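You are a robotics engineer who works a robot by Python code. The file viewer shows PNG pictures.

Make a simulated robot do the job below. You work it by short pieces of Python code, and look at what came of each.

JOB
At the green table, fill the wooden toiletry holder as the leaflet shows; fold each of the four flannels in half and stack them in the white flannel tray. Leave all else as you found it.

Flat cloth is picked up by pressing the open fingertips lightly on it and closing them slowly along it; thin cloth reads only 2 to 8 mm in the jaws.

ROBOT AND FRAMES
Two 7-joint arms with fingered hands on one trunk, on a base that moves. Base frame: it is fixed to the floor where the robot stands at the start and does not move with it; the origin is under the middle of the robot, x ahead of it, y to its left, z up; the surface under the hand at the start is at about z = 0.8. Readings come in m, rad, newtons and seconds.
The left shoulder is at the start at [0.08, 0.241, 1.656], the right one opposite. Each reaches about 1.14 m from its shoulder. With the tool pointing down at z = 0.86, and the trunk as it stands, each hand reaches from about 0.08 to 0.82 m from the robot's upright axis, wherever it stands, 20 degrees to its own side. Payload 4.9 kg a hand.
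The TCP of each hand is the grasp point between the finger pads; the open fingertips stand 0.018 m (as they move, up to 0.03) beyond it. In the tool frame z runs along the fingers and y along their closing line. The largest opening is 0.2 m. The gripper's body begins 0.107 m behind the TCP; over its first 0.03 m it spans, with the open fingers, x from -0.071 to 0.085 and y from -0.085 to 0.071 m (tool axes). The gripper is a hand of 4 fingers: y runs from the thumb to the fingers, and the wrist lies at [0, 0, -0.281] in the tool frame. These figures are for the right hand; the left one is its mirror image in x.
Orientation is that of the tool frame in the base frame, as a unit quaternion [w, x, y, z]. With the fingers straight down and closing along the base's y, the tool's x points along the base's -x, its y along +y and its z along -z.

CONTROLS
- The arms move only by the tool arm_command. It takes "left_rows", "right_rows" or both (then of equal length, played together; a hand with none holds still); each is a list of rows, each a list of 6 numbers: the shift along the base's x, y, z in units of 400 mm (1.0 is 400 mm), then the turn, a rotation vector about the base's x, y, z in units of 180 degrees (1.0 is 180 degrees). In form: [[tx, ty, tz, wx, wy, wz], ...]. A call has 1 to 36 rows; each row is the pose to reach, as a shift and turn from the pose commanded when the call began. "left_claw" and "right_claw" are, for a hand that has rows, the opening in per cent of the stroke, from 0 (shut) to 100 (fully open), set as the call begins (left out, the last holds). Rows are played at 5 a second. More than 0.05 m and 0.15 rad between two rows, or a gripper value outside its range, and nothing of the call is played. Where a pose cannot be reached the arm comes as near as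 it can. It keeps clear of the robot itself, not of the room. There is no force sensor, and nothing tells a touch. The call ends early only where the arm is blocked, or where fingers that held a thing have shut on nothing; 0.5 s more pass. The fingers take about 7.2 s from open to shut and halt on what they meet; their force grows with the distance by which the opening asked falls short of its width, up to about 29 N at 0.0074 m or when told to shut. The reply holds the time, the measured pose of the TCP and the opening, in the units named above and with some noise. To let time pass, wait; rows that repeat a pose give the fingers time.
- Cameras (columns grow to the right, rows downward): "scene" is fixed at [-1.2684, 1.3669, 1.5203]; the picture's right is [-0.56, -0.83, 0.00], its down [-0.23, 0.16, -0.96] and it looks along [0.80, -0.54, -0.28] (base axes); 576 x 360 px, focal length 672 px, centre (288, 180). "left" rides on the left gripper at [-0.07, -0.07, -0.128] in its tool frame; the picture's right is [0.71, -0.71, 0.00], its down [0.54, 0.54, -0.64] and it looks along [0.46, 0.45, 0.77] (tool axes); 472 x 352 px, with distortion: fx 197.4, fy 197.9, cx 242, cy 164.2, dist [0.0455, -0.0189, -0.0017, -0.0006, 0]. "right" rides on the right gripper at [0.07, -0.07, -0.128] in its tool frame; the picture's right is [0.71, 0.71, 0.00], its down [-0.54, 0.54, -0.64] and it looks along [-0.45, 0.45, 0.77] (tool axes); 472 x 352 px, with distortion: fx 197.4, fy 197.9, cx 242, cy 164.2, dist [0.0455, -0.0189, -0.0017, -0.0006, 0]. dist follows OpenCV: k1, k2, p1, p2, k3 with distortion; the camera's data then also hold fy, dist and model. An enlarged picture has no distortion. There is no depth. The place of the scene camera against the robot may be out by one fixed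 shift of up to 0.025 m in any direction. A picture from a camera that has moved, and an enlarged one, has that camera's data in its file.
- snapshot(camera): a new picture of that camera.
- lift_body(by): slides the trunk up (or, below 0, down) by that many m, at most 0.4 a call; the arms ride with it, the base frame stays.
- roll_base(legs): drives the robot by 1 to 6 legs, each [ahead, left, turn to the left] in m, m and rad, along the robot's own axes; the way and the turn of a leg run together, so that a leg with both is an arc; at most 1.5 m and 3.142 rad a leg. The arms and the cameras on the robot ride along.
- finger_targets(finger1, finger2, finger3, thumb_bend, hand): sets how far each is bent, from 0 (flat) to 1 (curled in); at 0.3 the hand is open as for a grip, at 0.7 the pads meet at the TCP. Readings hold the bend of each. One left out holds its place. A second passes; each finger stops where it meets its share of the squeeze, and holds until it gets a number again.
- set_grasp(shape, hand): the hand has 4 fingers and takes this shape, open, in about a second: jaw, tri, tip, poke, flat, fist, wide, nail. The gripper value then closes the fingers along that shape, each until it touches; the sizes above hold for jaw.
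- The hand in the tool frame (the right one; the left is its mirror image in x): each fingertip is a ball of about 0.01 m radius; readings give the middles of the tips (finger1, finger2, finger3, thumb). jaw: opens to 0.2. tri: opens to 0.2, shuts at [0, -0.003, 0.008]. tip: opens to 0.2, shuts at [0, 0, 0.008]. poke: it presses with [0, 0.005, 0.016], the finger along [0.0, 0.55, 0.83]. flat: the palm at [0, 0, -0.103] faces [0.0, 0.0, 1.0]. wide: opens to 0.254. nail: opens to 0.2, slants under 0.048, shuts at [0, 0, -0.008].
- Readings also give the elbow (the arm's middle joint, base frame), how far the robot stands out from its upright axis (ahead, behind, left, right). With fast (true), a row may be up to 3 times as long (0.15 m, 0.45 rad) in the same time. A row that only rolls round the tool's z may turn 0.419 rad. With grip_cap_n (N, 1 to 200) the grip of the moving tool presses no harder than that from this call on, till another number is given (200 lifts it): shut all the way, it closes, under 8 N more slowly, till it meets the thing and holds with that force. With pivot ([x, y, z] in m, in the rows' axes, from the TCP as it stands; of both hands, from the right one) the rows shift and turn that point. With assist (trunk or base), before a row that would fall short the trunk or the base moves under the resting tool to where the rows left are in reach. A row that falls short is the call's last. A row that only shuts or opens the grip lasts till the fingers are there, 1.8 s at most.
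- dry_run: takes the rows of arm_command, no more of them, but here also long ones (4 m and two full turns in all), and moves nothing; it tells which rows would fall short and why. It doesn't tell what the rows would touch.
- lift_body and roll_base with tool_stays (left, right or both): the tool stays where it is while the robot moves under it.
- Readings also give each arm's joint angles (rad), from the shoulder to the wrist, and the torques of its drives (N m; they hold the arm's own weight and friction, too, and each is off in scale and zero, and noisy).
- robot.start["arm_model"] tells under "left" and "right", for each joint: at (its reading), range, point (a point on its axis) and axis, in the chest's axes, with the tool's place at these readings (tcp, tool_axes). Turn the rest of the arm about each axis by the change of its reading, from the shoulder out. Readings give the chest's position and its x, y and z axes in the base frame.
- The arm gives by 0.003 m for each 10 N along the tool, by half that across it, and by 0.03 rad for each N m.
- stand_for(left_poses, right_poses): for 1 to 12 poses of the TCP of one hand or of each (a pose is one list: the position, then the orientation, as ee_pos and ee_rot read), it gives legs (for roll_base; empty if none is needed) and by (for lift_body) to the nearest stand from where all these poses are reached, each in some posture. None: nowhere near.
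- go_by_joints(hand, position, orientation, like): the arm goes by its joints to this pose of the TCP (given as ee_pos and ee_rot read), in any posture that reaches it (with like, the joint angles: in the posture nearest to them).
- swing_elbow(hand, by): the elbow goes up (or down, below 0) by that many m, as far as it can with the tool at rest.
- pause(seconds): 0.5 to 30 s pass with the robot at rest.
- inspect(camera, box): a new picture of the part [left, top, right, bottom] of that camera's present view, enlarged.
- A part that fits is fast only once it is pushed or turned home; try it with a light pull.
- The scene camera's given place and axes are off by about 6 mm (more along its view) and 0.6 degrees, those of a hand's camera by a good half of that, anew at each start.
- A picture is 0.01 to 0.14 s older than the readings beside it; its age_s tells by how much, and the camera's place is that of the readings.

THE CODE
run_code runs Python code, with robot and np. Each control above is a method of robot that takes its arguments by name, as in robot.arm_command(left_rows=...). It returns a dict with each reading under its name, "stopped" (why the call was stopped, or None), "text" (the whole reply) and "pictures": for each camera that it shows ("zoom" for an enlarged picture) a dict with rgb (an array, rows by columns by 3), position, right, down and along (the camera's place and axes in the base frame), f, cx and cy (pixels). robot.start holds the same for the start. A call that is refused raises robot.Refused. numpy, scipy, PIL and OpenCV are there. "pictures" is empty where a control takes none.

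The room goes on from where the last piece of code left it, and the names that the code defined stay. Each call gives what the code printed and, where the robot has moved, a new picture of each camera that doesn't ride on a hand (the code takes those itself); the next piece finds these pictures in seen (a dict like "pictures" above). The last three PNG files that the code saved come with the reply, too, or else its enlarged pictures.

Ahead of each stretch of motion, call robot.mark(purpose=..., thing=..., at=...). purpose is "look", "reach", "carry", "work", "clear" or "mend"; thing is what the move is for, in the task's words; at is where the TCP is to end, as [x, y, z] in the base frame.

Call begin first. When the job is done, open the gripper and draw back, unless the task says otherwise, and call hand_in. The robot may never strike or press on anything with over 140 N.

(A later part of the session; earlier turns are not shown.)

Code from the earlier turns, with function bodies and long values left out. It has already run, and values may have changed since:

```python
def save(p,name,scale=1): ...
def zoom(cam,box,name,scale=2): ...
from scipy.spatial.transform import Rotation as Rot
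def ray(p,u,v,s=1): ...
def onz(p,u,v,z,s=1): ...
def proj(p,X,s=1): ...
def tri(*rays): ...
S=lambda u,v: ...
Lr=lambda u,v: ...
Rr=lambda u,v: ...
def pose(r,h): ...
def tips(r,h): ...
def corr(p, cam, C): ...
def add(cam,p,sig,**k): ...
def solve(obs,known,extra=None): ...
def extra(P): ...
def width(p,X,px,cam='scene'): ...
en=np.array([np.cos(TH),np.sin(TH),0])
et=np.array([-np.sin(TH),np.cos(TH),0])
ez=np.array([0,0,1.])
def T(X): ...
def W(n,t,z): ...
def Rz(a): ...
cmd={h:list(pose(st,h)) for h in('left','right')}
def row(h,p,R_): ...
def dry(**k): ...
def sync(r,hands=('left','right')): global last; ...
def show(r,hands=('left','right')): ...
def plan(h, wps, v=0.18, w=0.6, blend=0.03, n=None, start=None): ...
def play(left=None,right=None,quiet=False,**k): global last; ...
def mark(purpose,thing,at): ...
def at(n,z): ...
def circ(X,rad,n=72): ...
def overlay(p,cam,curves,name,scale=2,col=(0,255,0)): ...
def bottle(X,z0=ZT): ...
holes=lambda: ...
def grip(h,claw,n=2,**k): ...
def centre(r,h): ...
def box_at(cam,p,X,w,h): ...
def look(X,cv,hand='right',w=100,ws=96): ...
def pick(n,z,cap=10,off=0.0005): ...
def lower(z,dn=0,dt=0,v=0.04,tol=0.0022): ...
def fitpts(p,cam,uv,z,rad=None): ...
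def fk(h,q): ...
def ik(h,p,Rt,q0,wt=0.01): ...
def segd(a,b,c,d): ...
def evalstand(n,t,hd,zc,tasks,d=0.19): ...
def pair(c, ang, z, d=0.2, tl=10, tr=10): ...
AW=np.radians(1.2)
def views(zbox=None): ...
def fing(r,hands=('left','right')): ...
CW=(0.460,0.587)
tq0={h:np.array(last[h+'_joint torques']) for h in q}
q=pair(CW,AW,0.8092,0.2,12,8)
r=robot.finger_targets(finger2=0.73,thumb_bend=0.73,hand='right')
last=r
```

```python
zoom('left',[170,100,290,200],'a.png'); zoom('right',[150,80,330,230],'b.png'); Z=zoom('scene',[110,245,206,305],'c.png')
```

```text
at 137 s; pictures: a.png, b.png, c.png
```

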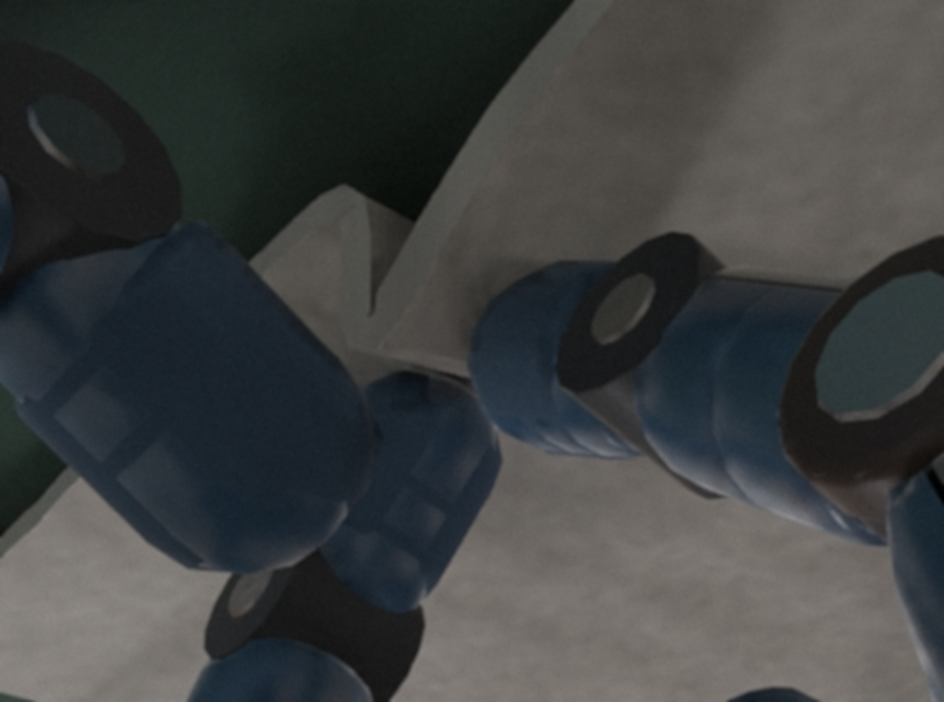

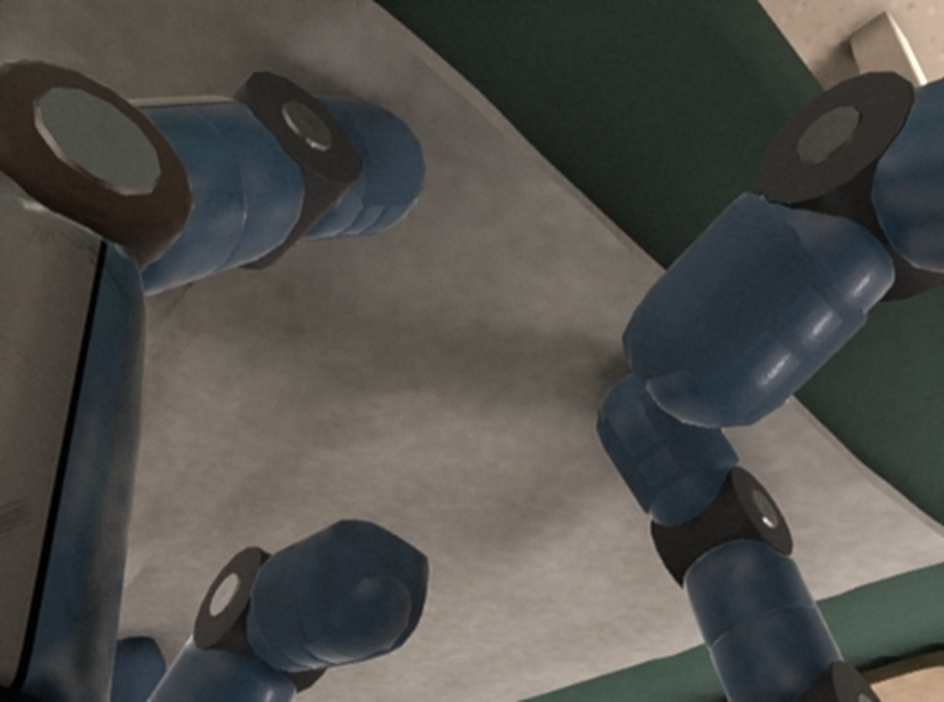

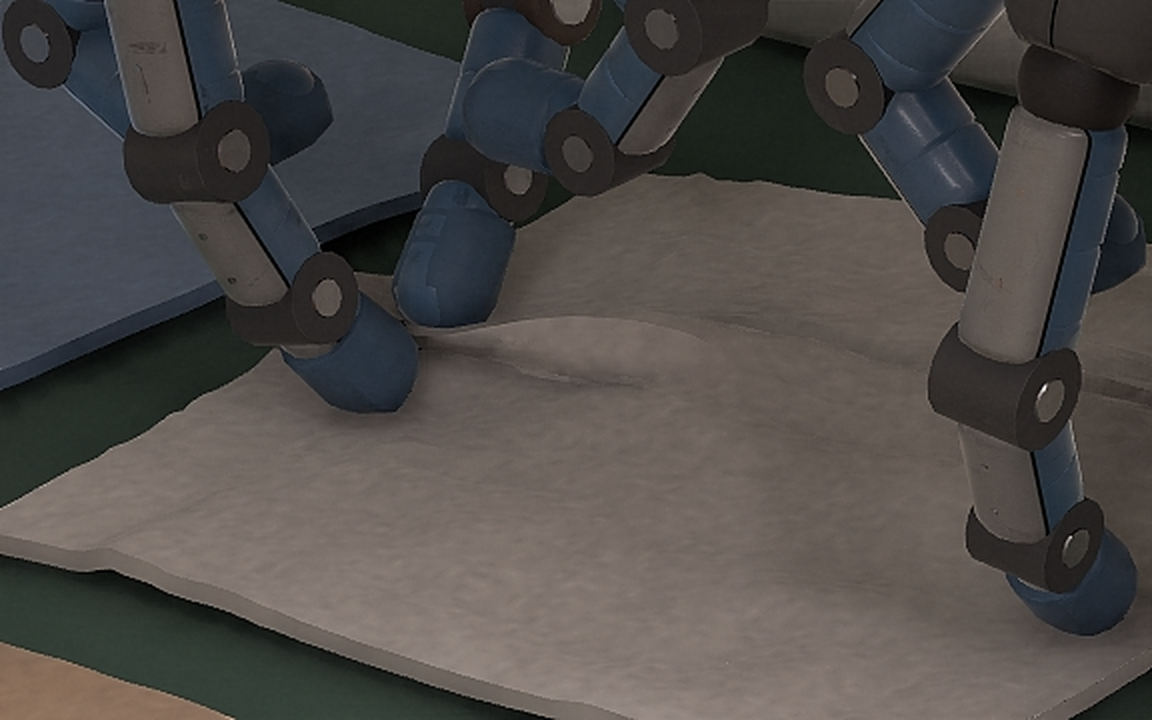

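```python
def shift(dz=0,dn=0,dt=0,n=4,hands=('left','right'),**k):
    return play(**{h:plan(h,[(cmd[h][0]+dn*en+dt*et+dz*ez,None)],n=n) for h in hands},**k)
r=shift(0.004,n=5); fing(r)
zoom('left',[170,100,290,200],'a.png'); zoom('right',[150,80,330,230],'b.png'); Z=zoom('scene',[110,235,255,320],'c.png')
```

```text
t 138.3 stopped None
left T [0.5605 0.5912 0.8233] cmd err [-1.1734  2.0787  2.7748] rot err [ 0.0078  0.0019 -0.0041] w 0.0397 elbow [0.3035 0.4431 1.328 ] q [-1.276, 1.393, 2.169, 1.693, -1.4, -1.19, 1.084]
right T [0.3576 0.5822 0.8254] cmd err [-1.3275 -2.6508  4.2779] rot err [-0.0117 -0.0067 -0.0017] w 0.0546 elbow [0.3702 0.1767 1.092 ] q [0.808, 0.778, -2.321, 2.297, 0.403, -1.724, 0.145]
138.3 left [0.75, 0.66, 0.75, 0.75] w 0.0397 f2 [0.0012, 0.0175, 0.0101] th [-0.0002, -0.0026, 0.0034] T [[0.5569, 0.6087, 0.8138], [0.56, 0.5886, 0.8199]]
138.3 right [0.75, 0.56, 0.75, 0.7] w 0.0546 f2 [-0.0009, 0.043, 0.0109] th [-0.0008, -0.0303, 0.0123] T [[0.3592, 0.6251, 0.8142], [0.3607, 0.5518, 0.8137]]
at 138 s; pictures: scene, a.png, b.png, c.png
```

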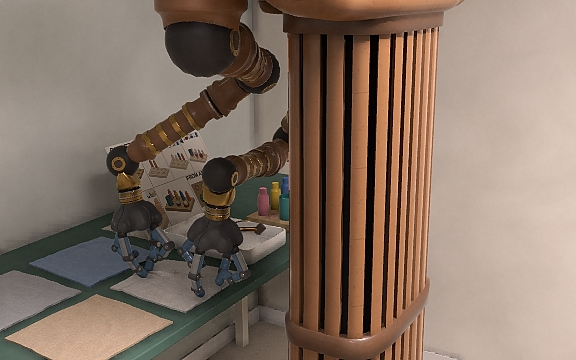

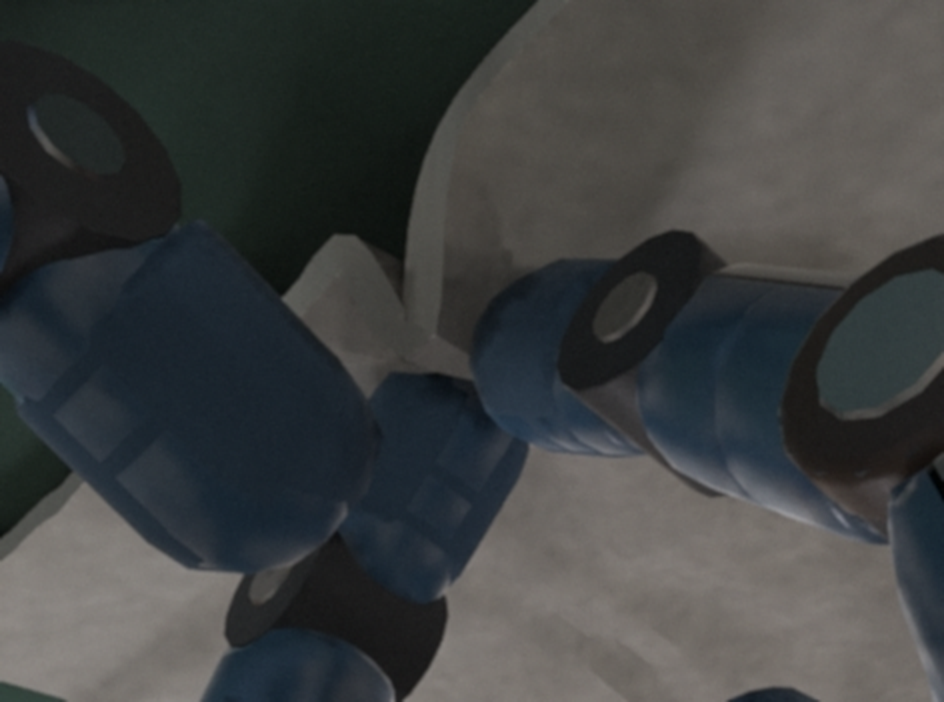

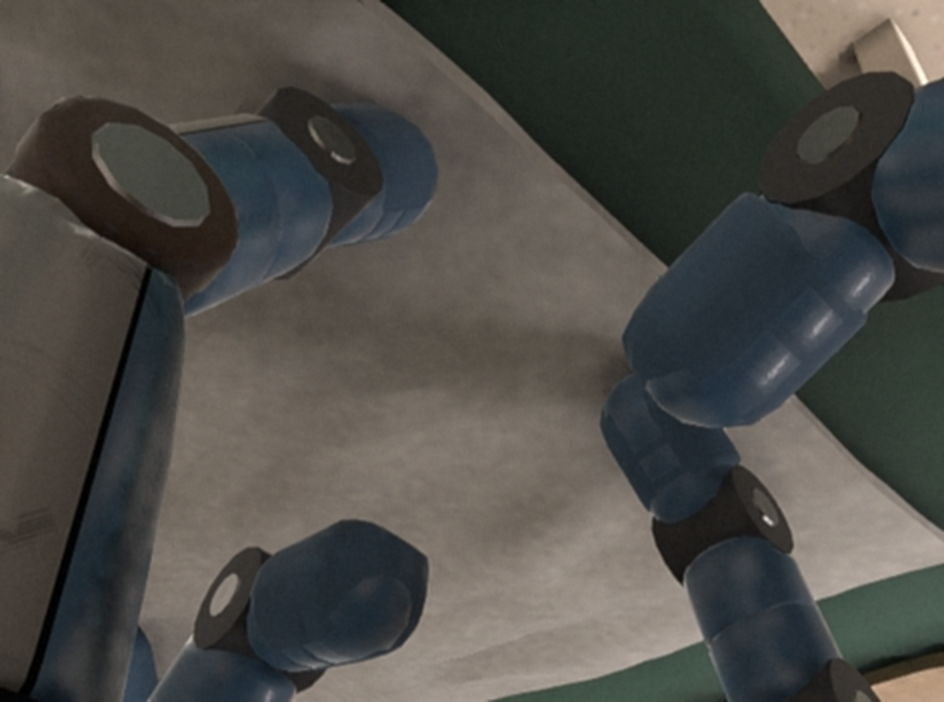

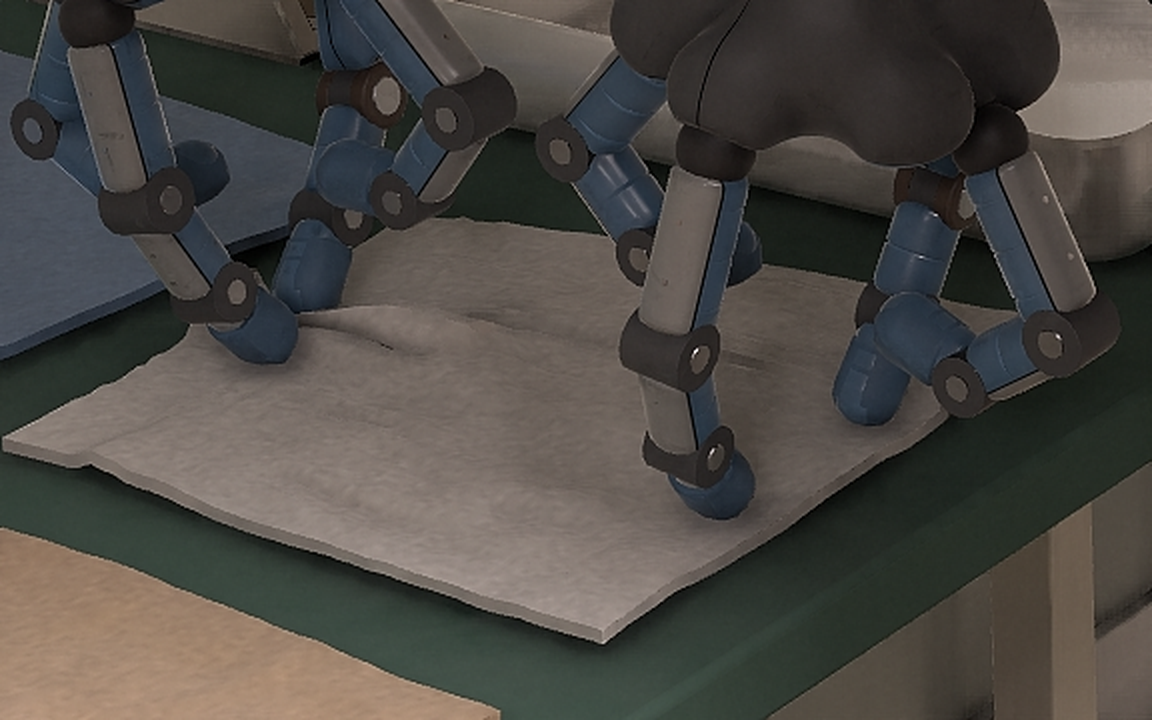

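```python
mark('mend','white flannel',cmd['right'][0])
r=robot.finger_targets(finger2=0.59,thumb_bend=0.59,hand='right'); fing(r)
r=robot.finger_targets(finger2=0.58,thumb_bend=0.56,hand='left'); fing(r)
r=shift(-0.0008,n=2,grip_cap_n=200); fing(r)
A,B,Z=views([110,235,255,320])
```

```text
139.6 left [0.75, 0.66, 0.75, 0.73] w 0.0398 f2 [0.001, 0.0168, 0.0103] th [0.0001, -0.0033, 0.0035] T [[0.5571, 0.6089, 0.8137], [0.5598, 0.5888, 0.82]]
139.6 right [0.75, 0.58, 0.75, 0.61] w 0.0542 f2 [-0.0002, 0.0402, 0.0093] th [-0.0006, -0.0356, 0.0091] T [[0.3587, 0.626, 0.8136], [0.3605, 0.5502, 0.8139]]
140.9 left [0.75, 0.61, 0.75, 0.57] w 0.0541 f2 [0.0005, 0.0317, 0.0068] th [0.0002, -0.0397, 0.0065] T [[0.5576, 0.6208, 0.8148], [0.5592, 0.5495, 0.815]]
140.9 right [0.75, 0.58, 0.75, 0.59] w 0.0496 f2 [-0.0002, 0.0402, 0.0093] th [-0.0001, -0.0328, 0.0041] T [[0.359, 0.6256, 0.813], [0.3595, 0.5526, 0.8176]]
t 141.6 stopped None
left T [0.5602 0.5889 0.8216] cmd err [-1.4462 -0.2138  1.8748] rot err [ 0.002   0.0005 -0.0035] w 0.0547 elbow [0.3035 0.4431 1.328 ] q [-1.276, 1.393, 2.173, 1.691, -1.393, -1.189, 1.08]
right T [0.3581 0.5854 0.8219] cmd err [-0.7735  0.5025  1.5779] rot err [ 0.0066  0.0036 -0.0022] w 0.051 elbow [0.3686 0.173  1.093 ] q [0.819, 0.784, -2.332, 2.295, 0.396, -1.691, 0.145]
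141.6 left [0.75, 0.59, 0.75, 0.56] w 0.0547 f2 [0.0, 0.0388, 0.0081] th [-0.0004, -0.0413, 0.0059] T [[0.5578, 0.6277, 0.8138], [0.5601, 0.5476, 0.8157]]
141.6 right [0.75, 0.58, 0.75, 0.6] w 0.051 f2 [-0.0002, 0.0402, 0.0093] th [0.0001, -0.0341, 0.0054] T [[0.3589, 0.6257, 0.813], [0.3594, 0.5513, 0.8163]]
at 142 s; pictures: scene, a.png, b.png, c.png
```

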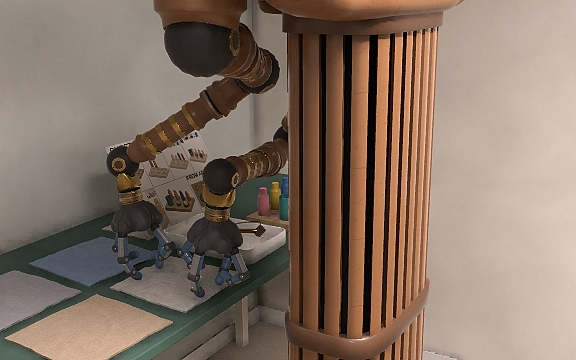

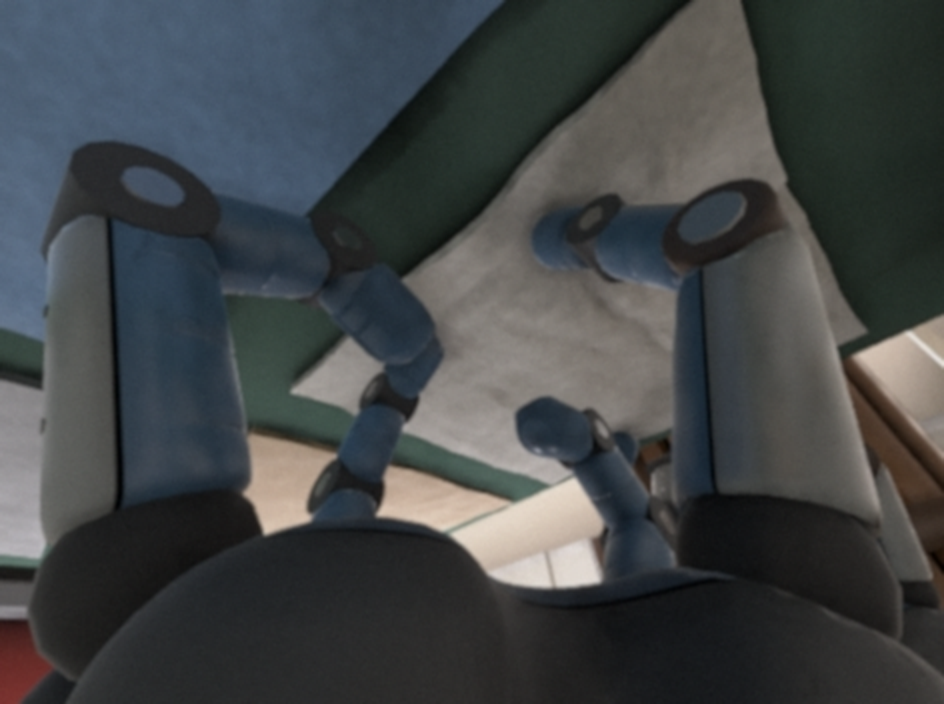

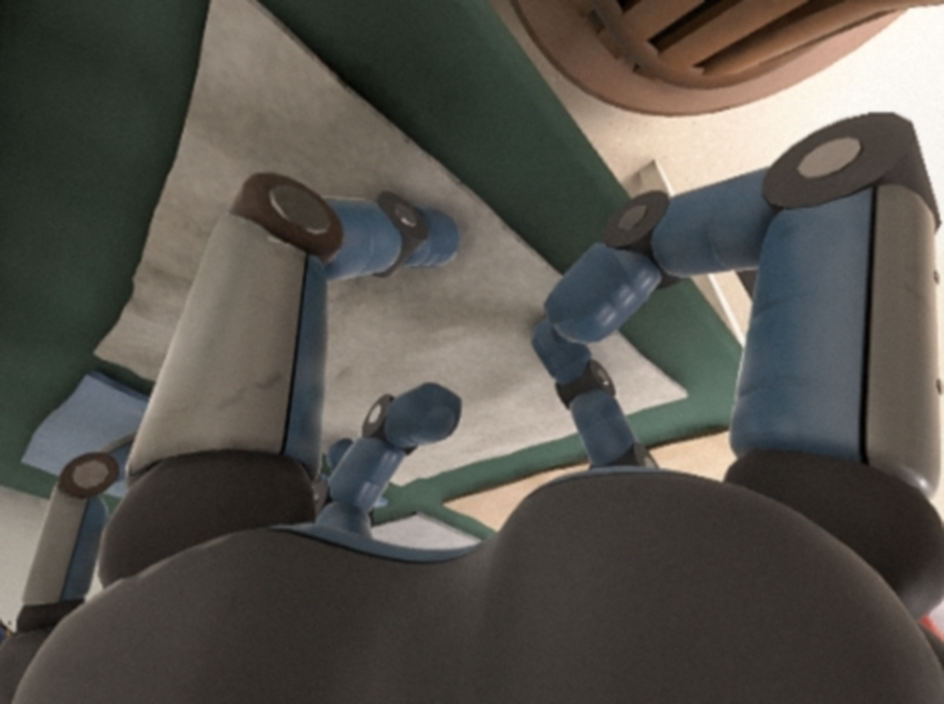

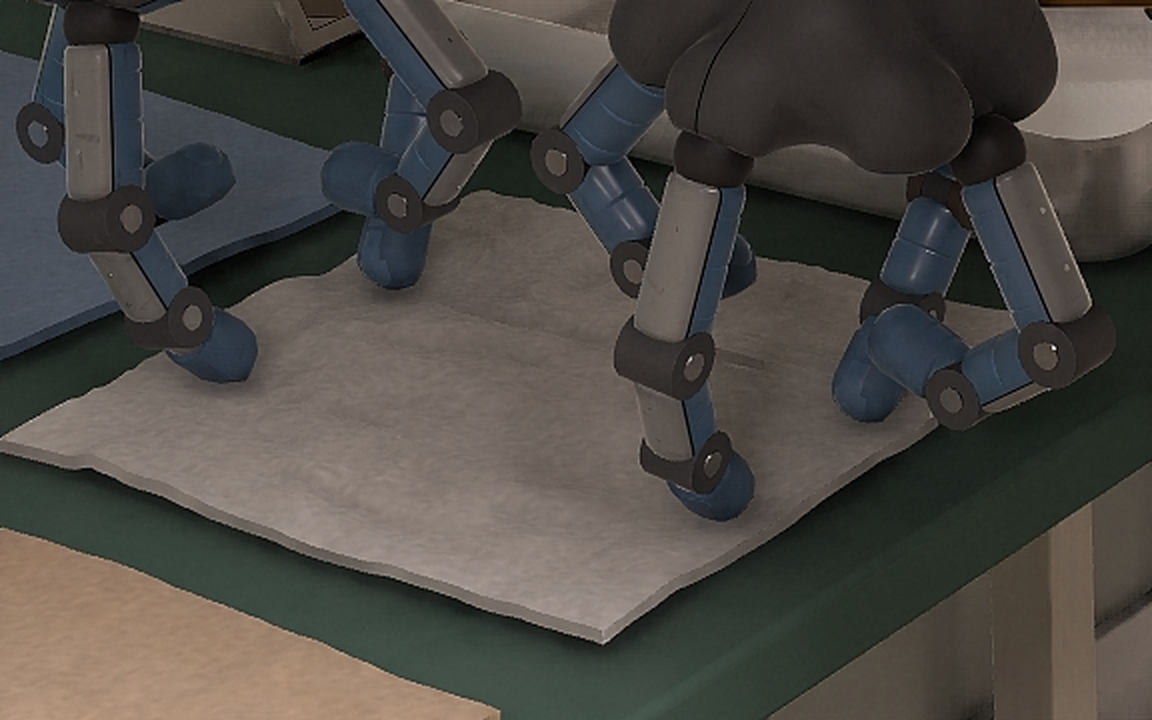

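```python
mark('work','white flannel',cmd['right'][0])
def ft(h,b,bt=None,quiet=False):
    global last
    r=robot.finger_targets(finger2=float(b),thumb_bend=float(bt or b),hand=h); last=r
    if not quiet: fing(r,(h,))
    return r
for b_ in(0.615,0.645):
    ft('right',b_); r=ft('left',b_)
fing(r); show(r)
zoom('left',[150,80,330,230],'a.png'); zoom('right',[150,80,330,230],'b.png'); Z=zoom('scene',[110,235,255,320],'c.png')
```

```text
142.5 right [0.75, 0.6, 0.75, 0.61] w 0.0498 f2 [-0.0004, 0.0345, 0.0077] th [0.0004, -0.0304, 0.0063] T [[0.3592, 0.62, 0.8141], [0.3594, 0.555, 0.815]]
143.5 left [0.75, 0.59, 0.75, 0.61] w 0.0493 f2 [0.0001, 0.0357, 0.0091] th [0.0004, -0.0296, 0.0052] T [[0.5579, 0.6266, 0.8137], [0.5595, 0.5613, 0.8171]]
144.6 right [0.75, 0.61, 0.75, 0.64] w 0.0464 f2 [-0.001, 0.0314, 0.0092] th [-0.0002, -0.0234, 0.0071] T [[0.3597, 0.6185, 0.8138], [0.3598, 0.5637, 0.8151]]
145.5 left [0.75, 0.61, 0.75, 0.64] w 0.0461 f2 [0.0009, 0.0311, 0.0109] th [-0.0006, -0.0229, 0.0073] T [[0.557, 0.6229, 0.813], [0.5601, 0.569, 0.8157]]
145.5 left [0.75, 0.61, 0.75, 0.64] w 0.0461 f2 [0.0009, 0.0311, 0.0109] th [-0.0006, -0.0229, 0.0073] T [[0.557, 0.6229, 0.813], [0.5601, 0.569, 0.8157]]
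145.5 right [0.75, 0.61, 0.75, 0.64] w 0.0462 f2 [-0.001, 0.0314, 0.0092] th [-0.0002, -0.0234, 0.0071] T [[0.3598, 0.6184, 0.8138], [0.3598, 0.5636, 0.8151]]
t 145.5 stopped None
left T [0.5606 0.5918 0.8232] cmd err [-1.0163  2.6663  3.4748] rot err [ 0.0097  0.0023 -0.0044] w 0.0461 elbow [0.3031 0.4422 1.328 ] q [-1.278, 1.391, 2.169, 1.691, -1.403, -1.189, 1.087]
right T [0.3582 0.5869 0.8224] cmd err [-0.7406  2.0253  2.0779] rot err [0.0103 0.0045 0.    ] w 0.0462 elbow [0.3686 0.173  1.094 ] q [0.82, 0.785, -2.332, 2.295, 0.396, -1.686, 0.143]
at 147 s; pictures: scene, a.png, b.png, c.png
```

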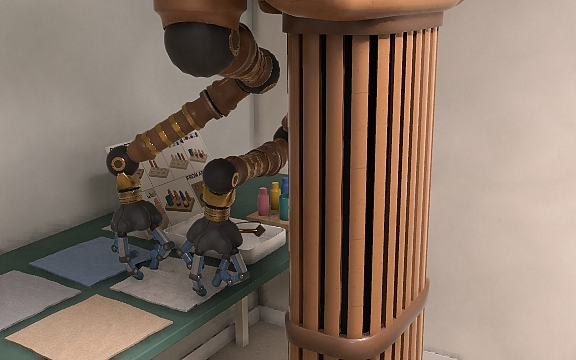

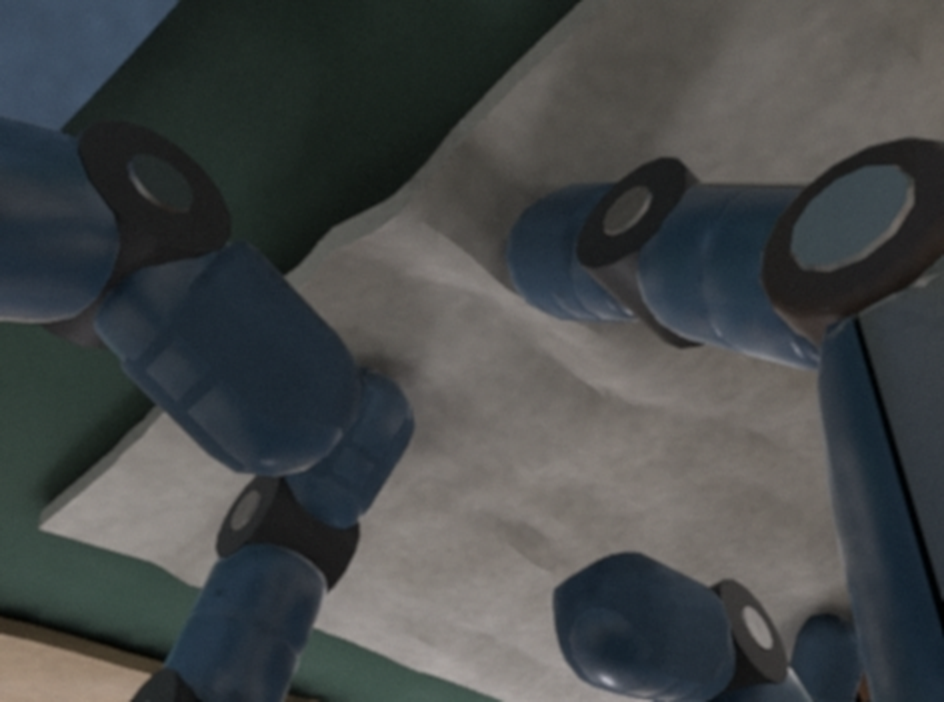

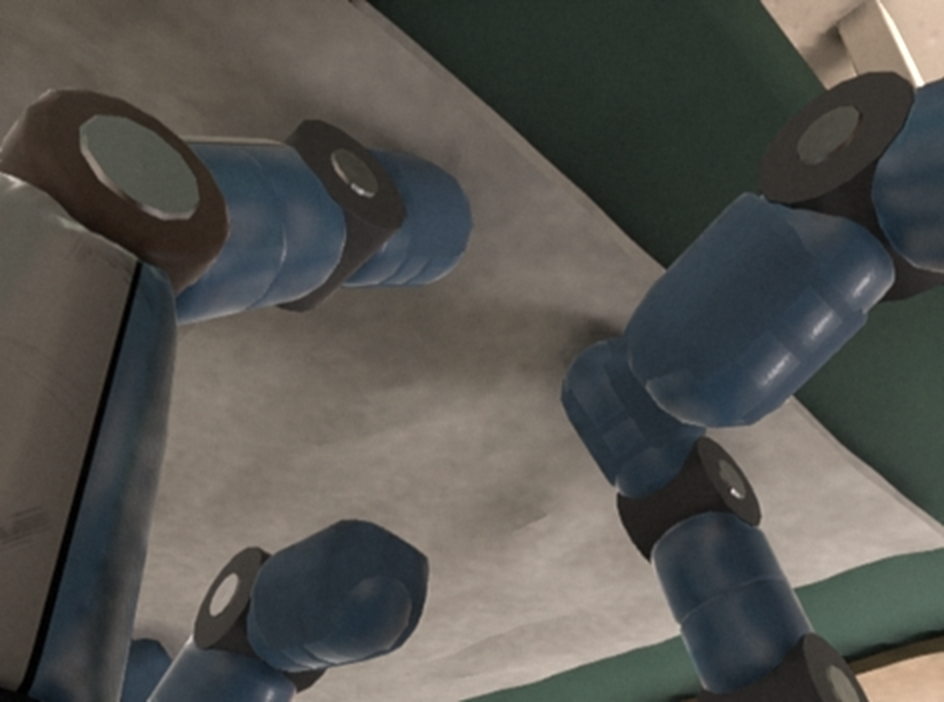

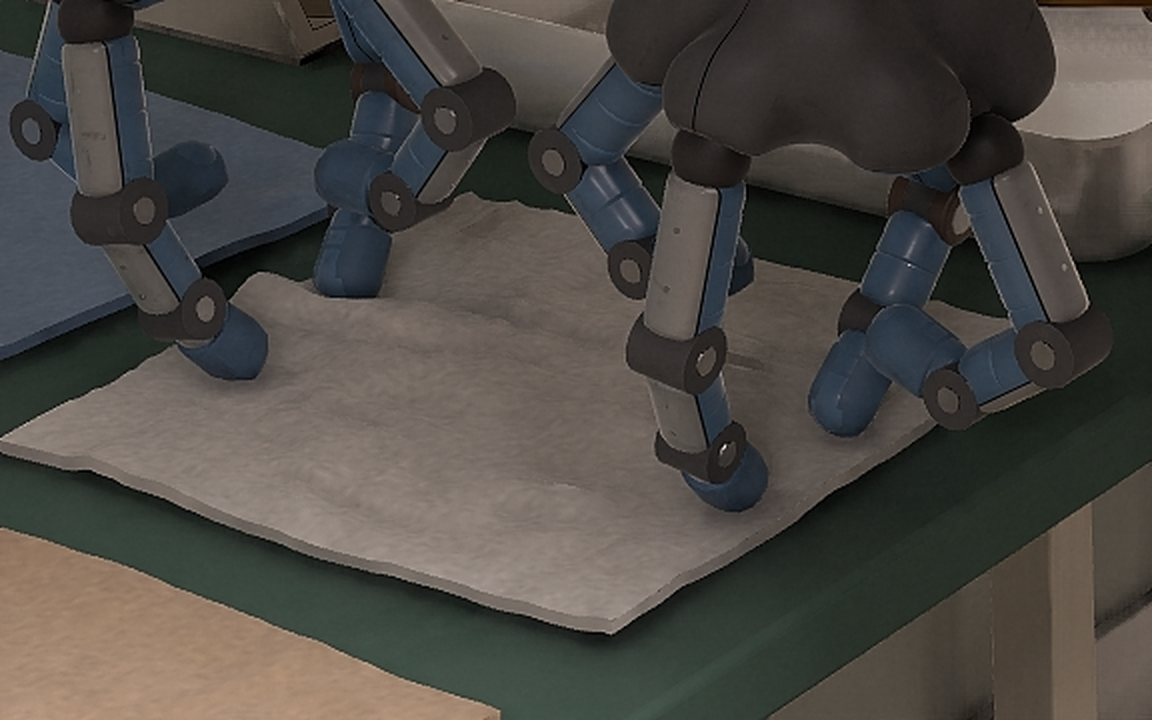

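```python
r=robot.finger_targets(thumb_bend=0.575,hand='right'); last=r; fing(r,('right',))
Rr_=Rot.from_rotvec(en*0.035)
r=play(left=[(cmd['left'][0]-[0,0,0.0003],Rr_*cmd['left'][1])],right=[(cmd['right'][0]-[0,0,0.0012],Rr_*cmd['right'][1])]); fing(r)
r=ft('right',0.65,0.62); r=ft('left',0.675,0.665);  r=ft('right',0.67,0.655)
fing(r); show(r)
zoom('left',[150,80,330,230],'a.png'); zoom('right',[150,80,330,230],'b.png'); Z=zoom('scene',[110,235,255,320],'c.png')
```

```text
149.1 right [0.75, 0.61, 0.75, 0.58] w 0.0534 f2 [-0.0013, 0.0299, 0.0092] th [0.0, -0.0393, 0.0059] T [[0.3601, 0.617, 0.8137], [0.3598, 0.5477, 0.816]]
t 149.7 stopped None
left T [0.5605 0.5899 0.8223] cmd err [-1.1236  0.738   2.8748] rot err [ 0.0012  0.0014 -0.0072] w 0.0459 elbow [0.2986 0.4421 1.325 ] q [-1.288, 1.384, 2.161, 1.676, -1.426, -1.187, 1.122]
right T [0.3579 0.5853 0.8212] cmd err [-1.0383  0.4031  2.0779] rot err [0.006  0.0044 0.0003] w 0.053 elbow [0.3672 0.1627 1.098 ] q [0.845, 0.801, -2.354, 2.306, 0.389, -1.642, 0.143]
149.7 left [0.75, 0.61, 0.75, 0.64] w 0.0459 f2 [0.0012, 0.0295, 0.0104] th [-0.0008, -0.0217, 0.0066] T [[0.5568, 0.6197, 0.8135], [0.5602, 0.5684, 0.8149]]
149.7 right [0.75, 0.62, 0.75, 0.57] w 0.053 f2 [-0.0014, 0.029, 0.0087] th [-0.0001, -0.0375, 0.0058] T [[0.3598, 0.6147, 0.814], [0.3596, 0.5481, 0.8139]]
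150.6 right [0.75, 0.64, 0.75, 0.61] w 0.0509 f2 [0.0, 0.0246, 0.0088] th [0.0001, -0.0304, 0.0093] T [[0.3584, 0.6078, 0.8139], [0.3595, 0.5529, 0.8118]]
151.6 left [0.75, 0.64, 0.75, 0.66] w 0.0445 f2 [0.0008, 0.0239, 0.0111] th [0.0001, -0.018, 0.007] T [[0.5568, 0.6152, 0.8131], [0.5593, 0.5732, 0.8152]]
152.5 right [0.75, 0.66, 0.75, 0.65] w 0.0477 f2 [-0.0012, 0.0193, 0.0084] th [0.0006, -0.0238, 0.0079] T [[0.3595, 0.6025, 0.8143], [0.3585, 0.5593, 0.8133]]
152.5 left [0.75, 0.64, 0.75, 0.67] w 0.0443 f2 [0.0009, 0.022, 0.01] th [0.0001, -0.018, 0.007] T [[0.5568, 0.6128, 0.8137], [0.5592, 0.5728, 0.8149]]
152.5 right [0.75, 0.66, 0.75, 0.65] w 0.0477 f2 [-0.0012, 0.0193, 0.0084] th [0.0006, -0.0238, 0.0079] T [[0.3595, 0.6025, 0.8143], [0.3585, 0.5593, 0.8133]]
t 152.5 stopped None
left T [0.5603 0.5905 0.8224] cmd err [-1.3719  1.4     2.9748] rot err [0.0047 0.0002 0.0028] w 0.0443 elbow [0.2982 0.4412 1.325 ] q [-1.29, 1.386, 2.162, 1.681, -1.422, -1.183, 1.127]
right T [0.3576 0.5829 0.8219] cmd err [-1.3524 -1.9804  2.7779] rot err [-0.0072 -0.0006 -0.0007] w 0.0477 elbow [0.3684 0.1654 1.097 ] q [0.838, 0.798, -2.347, 2.304, 0.394, -1.662, 0.145]
at 153 s; pictures: scene, a.png, b.png, c.png
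```

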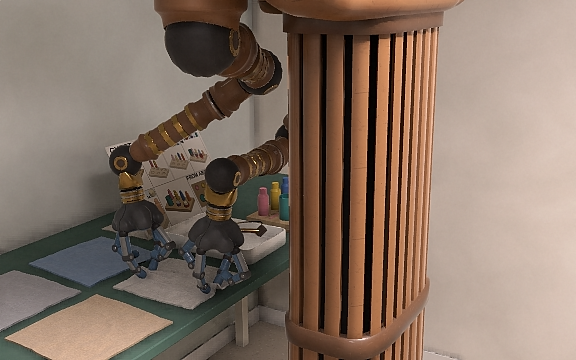

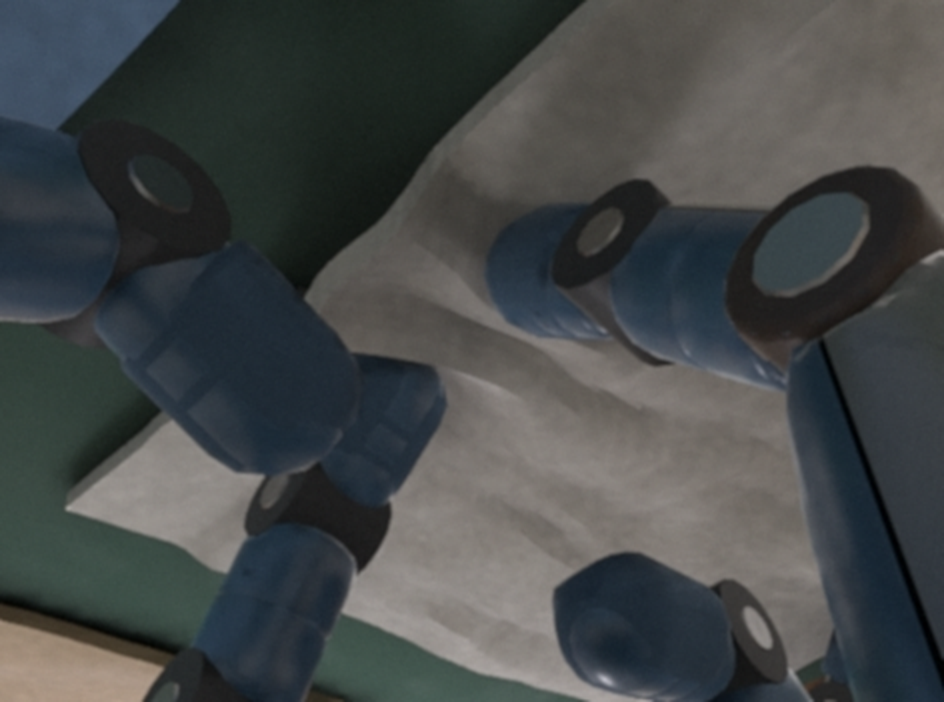

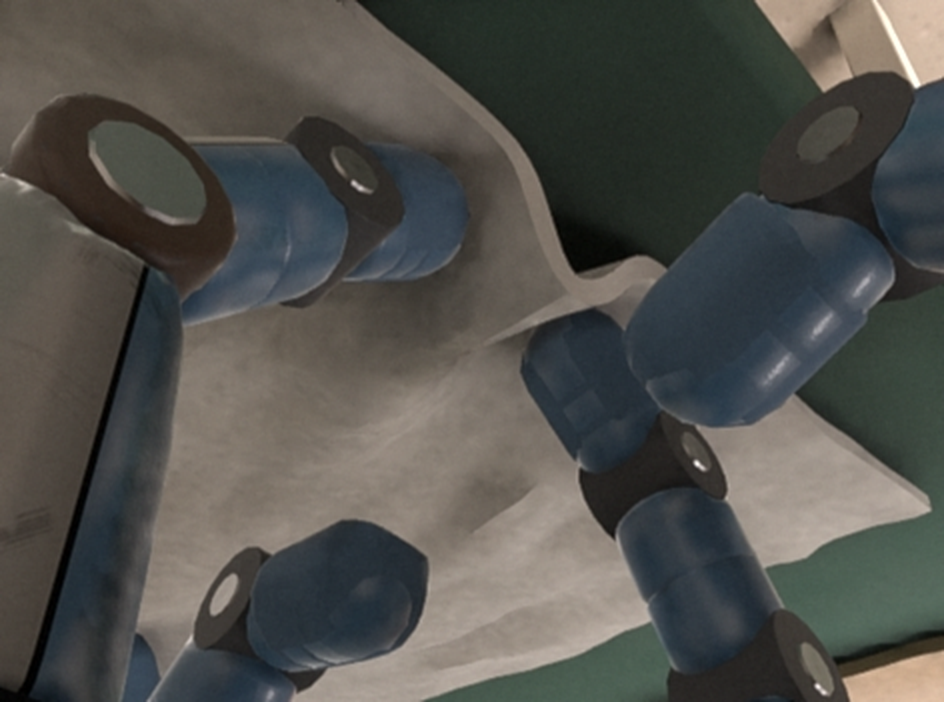

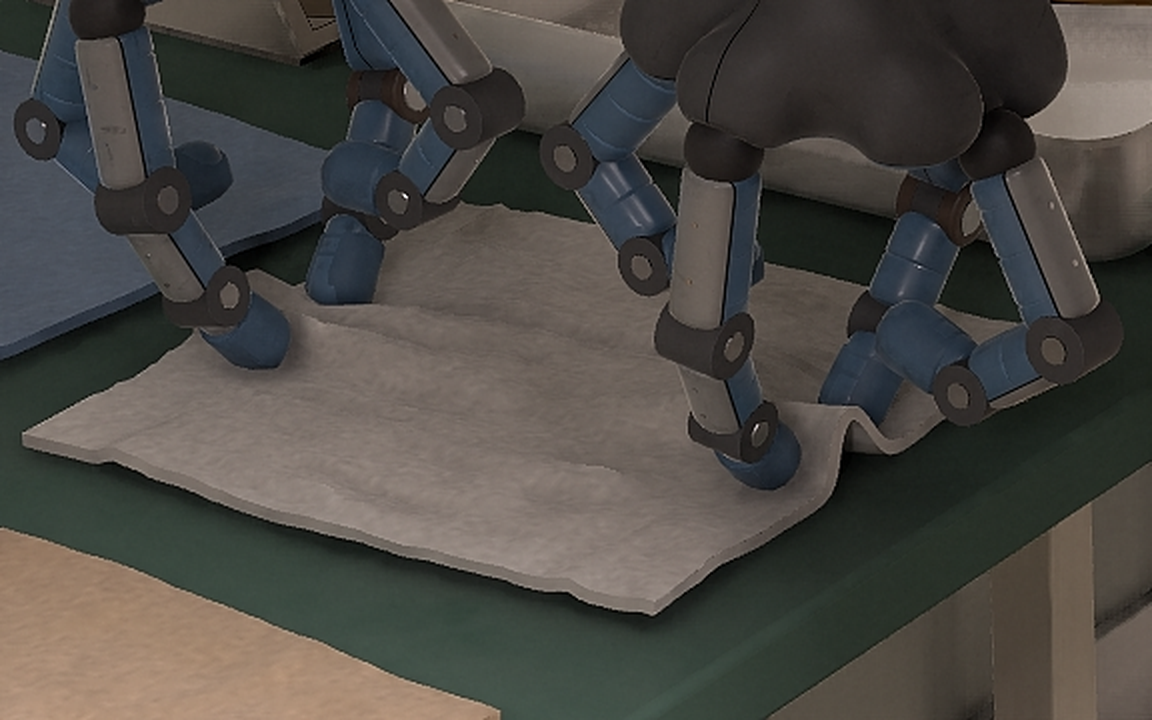

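```python
r=ft('left',0.70,0.685); r=ft('right',0.69,0.69)
zoom('left',[150,80,330,230],'a.png'); zoom('right',[150,80,330,230],'b.png'); Z=zoom('scene',[110,235,255,320],'c.png')
```

```text
153.4 left [0.75, 0.65, 0.75, 0.69] w 0.0429 f2 [0.0008, 0.0193, 0.0111] th [-0.0008, -0.0126, 0.0063] T [[0.5575, 0.6119, 0.814], [0.5608, 0.5799, 0.8169]]
154.5 right [0.75, 0.69, 0.75, 0.7] w 0.0461 f2 [0.0001, 0.0122, 0.0085] th [0.0001, -0.0164, 0.0093] T [[0.3583, 0.5942, 0.8146], [0.359, 0.5657, 0.8131]]
at 155 s; pictures: scene, a.png, b.png, c.png
```

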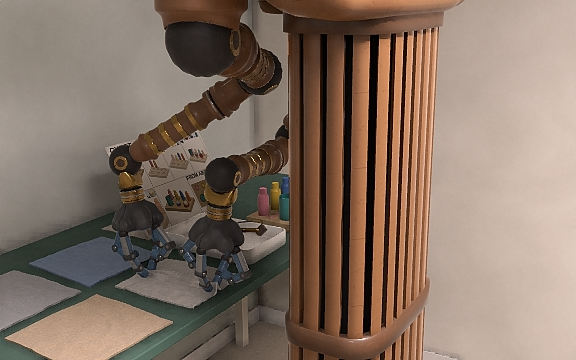

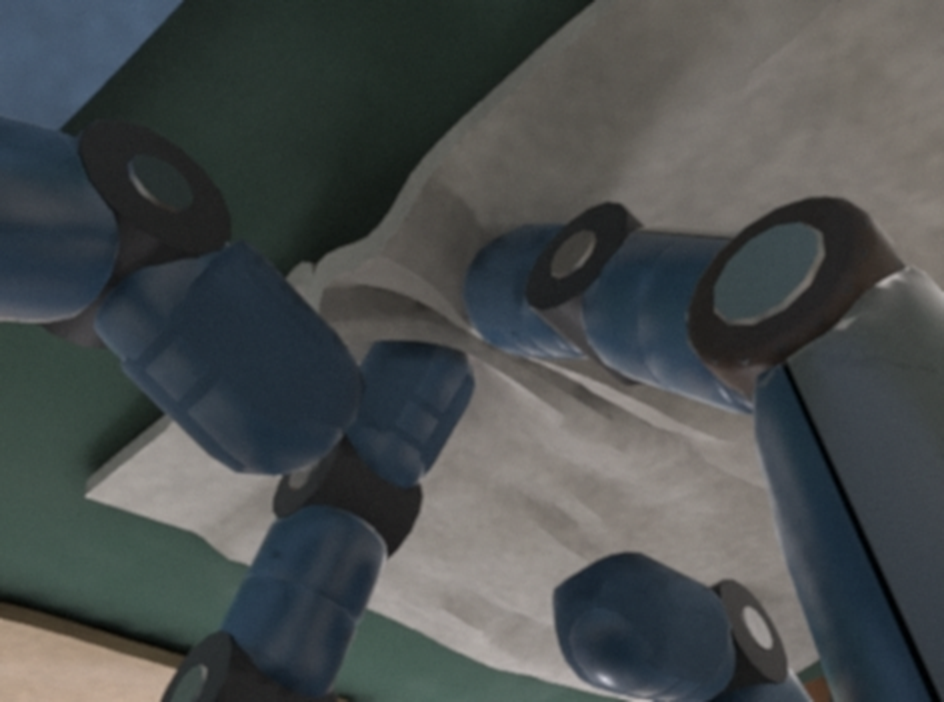

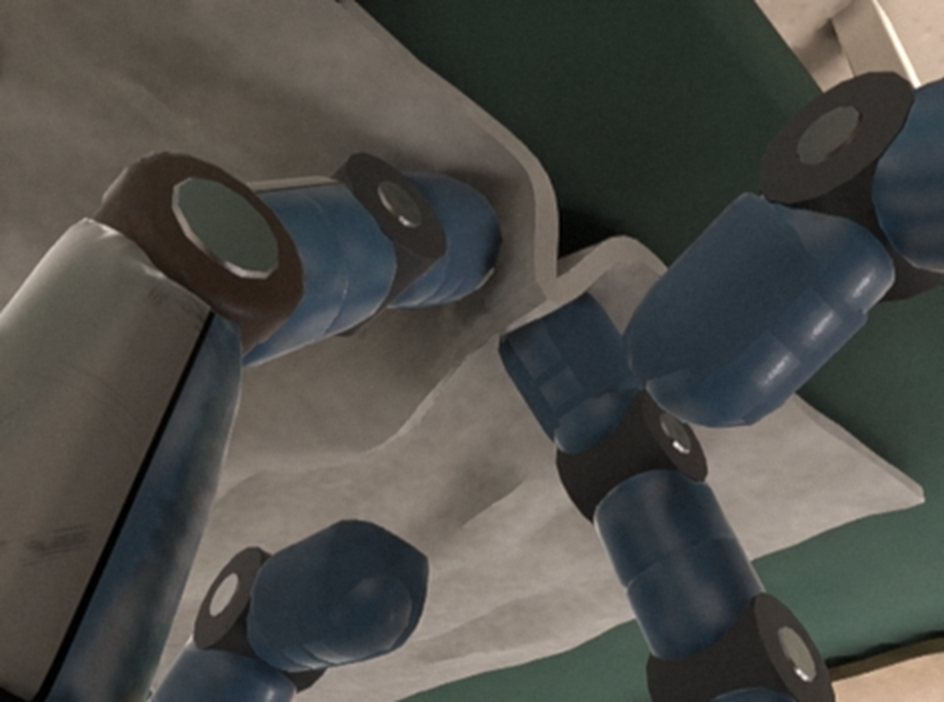

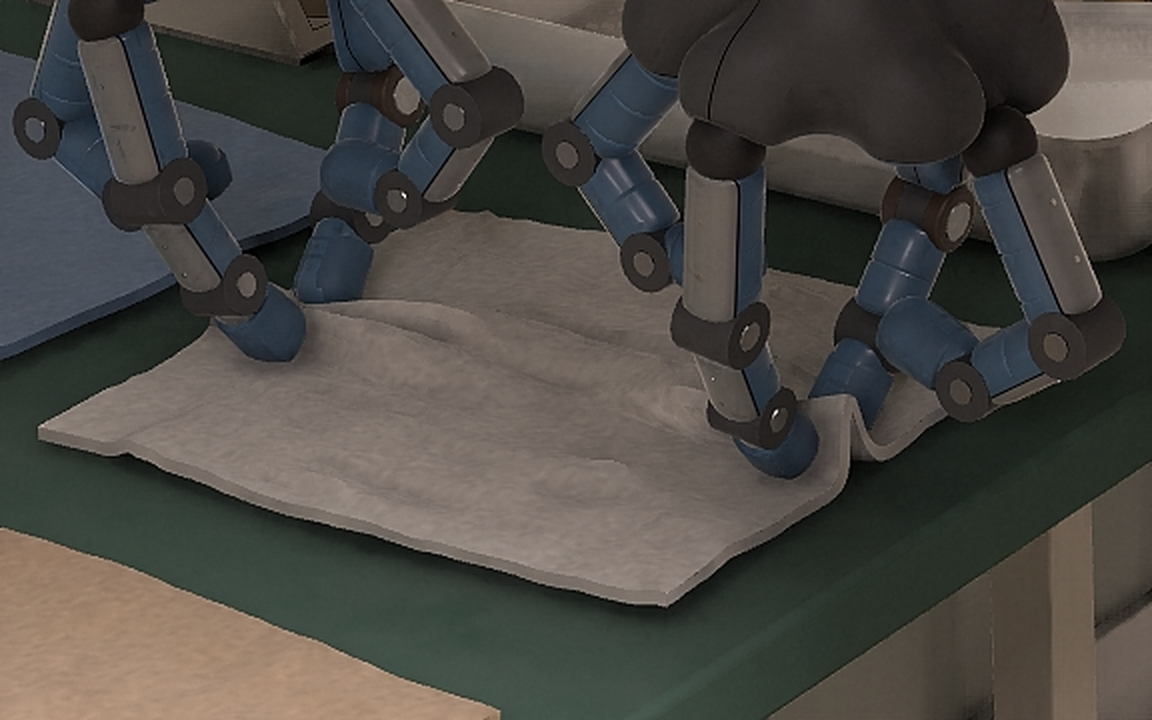

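```python
r=ft('left',0.745,0.725); r=ft('right',0.735,0.735)
mark('work','white flannel',cmd['right'][0]+[0,0,0.17])
r=play(**{h:plan(h,[(cmd[h][0]+0.03*ez,None)],n=8) for h in cmd}); fing(r)
zoom('left',[150,80,330,230],'a.png'); zoom('right',[150,80,330,230],'b.png'); Z=zoom('scene',[110,235,255,320],'c.png')
```

```text
155.4 left [0.75, 0.67, 0.75, 0.7] w 0.0422 f2 [0.0008, 0.0157, 0.0102] th [-0.0002, -0.0079, 0.0068] T [[0.5573, 0.6053, 0.8136], [0.5595, 0.5817, 0.8158]]
156.3 right [0.75, 0.7, 0.75, 0.7] w 0.0442 f2 [0.0004, 0.0107, 0.0069] th [0.0004, -0.0124, 0.0083] T [[0.3578, 0.5938, 0.8154], [0.3584, 0.5707, 0.8134]]
t 158.3 stopped None
left T [0.5605 0.5892 0.8505] cmd err [-1.1897  0.109   1.0748] rot err [ 0.0012 -0.0026  0.0032] w 0.0424 elbow [0.2944 0.4352 1.346 ] q [-1.3, 1.433, 2.143, 1.731, -1.447, -1.203, 1.112]
right T [0.3582 0.5843 0.8489] cmd err [-0.7319 -0.6148 -0.2221] rot err [ 0.0002  0.0031 -0.0001] w 0.0438 elbow [0.3716 0.1651 1.099 ] q [0.833, 0.803, -2.309, 2.361, 0.422, -1.712, 0.148]
158.3 left [0.75, 0.67, 0.75, 0.7] w 0.0424 f2 [0.0015, 0.0146, 0.0096] th [-0.0002, -0.0079, 0.0068] T [[0.5567, 0.6041, 0.8419], [0.5594, 0.5816, 0.8435]]
158.3 right [0.75, 0.7, 0.75, 0.7] w 0.0438 f2 [-0.0002, 0.0102, 0.0079] th [0.0004, -0.0107, 0.0081] T [[0.3592, 0.5948, 0.8415], [0.3591, 0.5739, 0.8404]]
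at 158 s; pictures: scene, a.png, b.png, c.png
```

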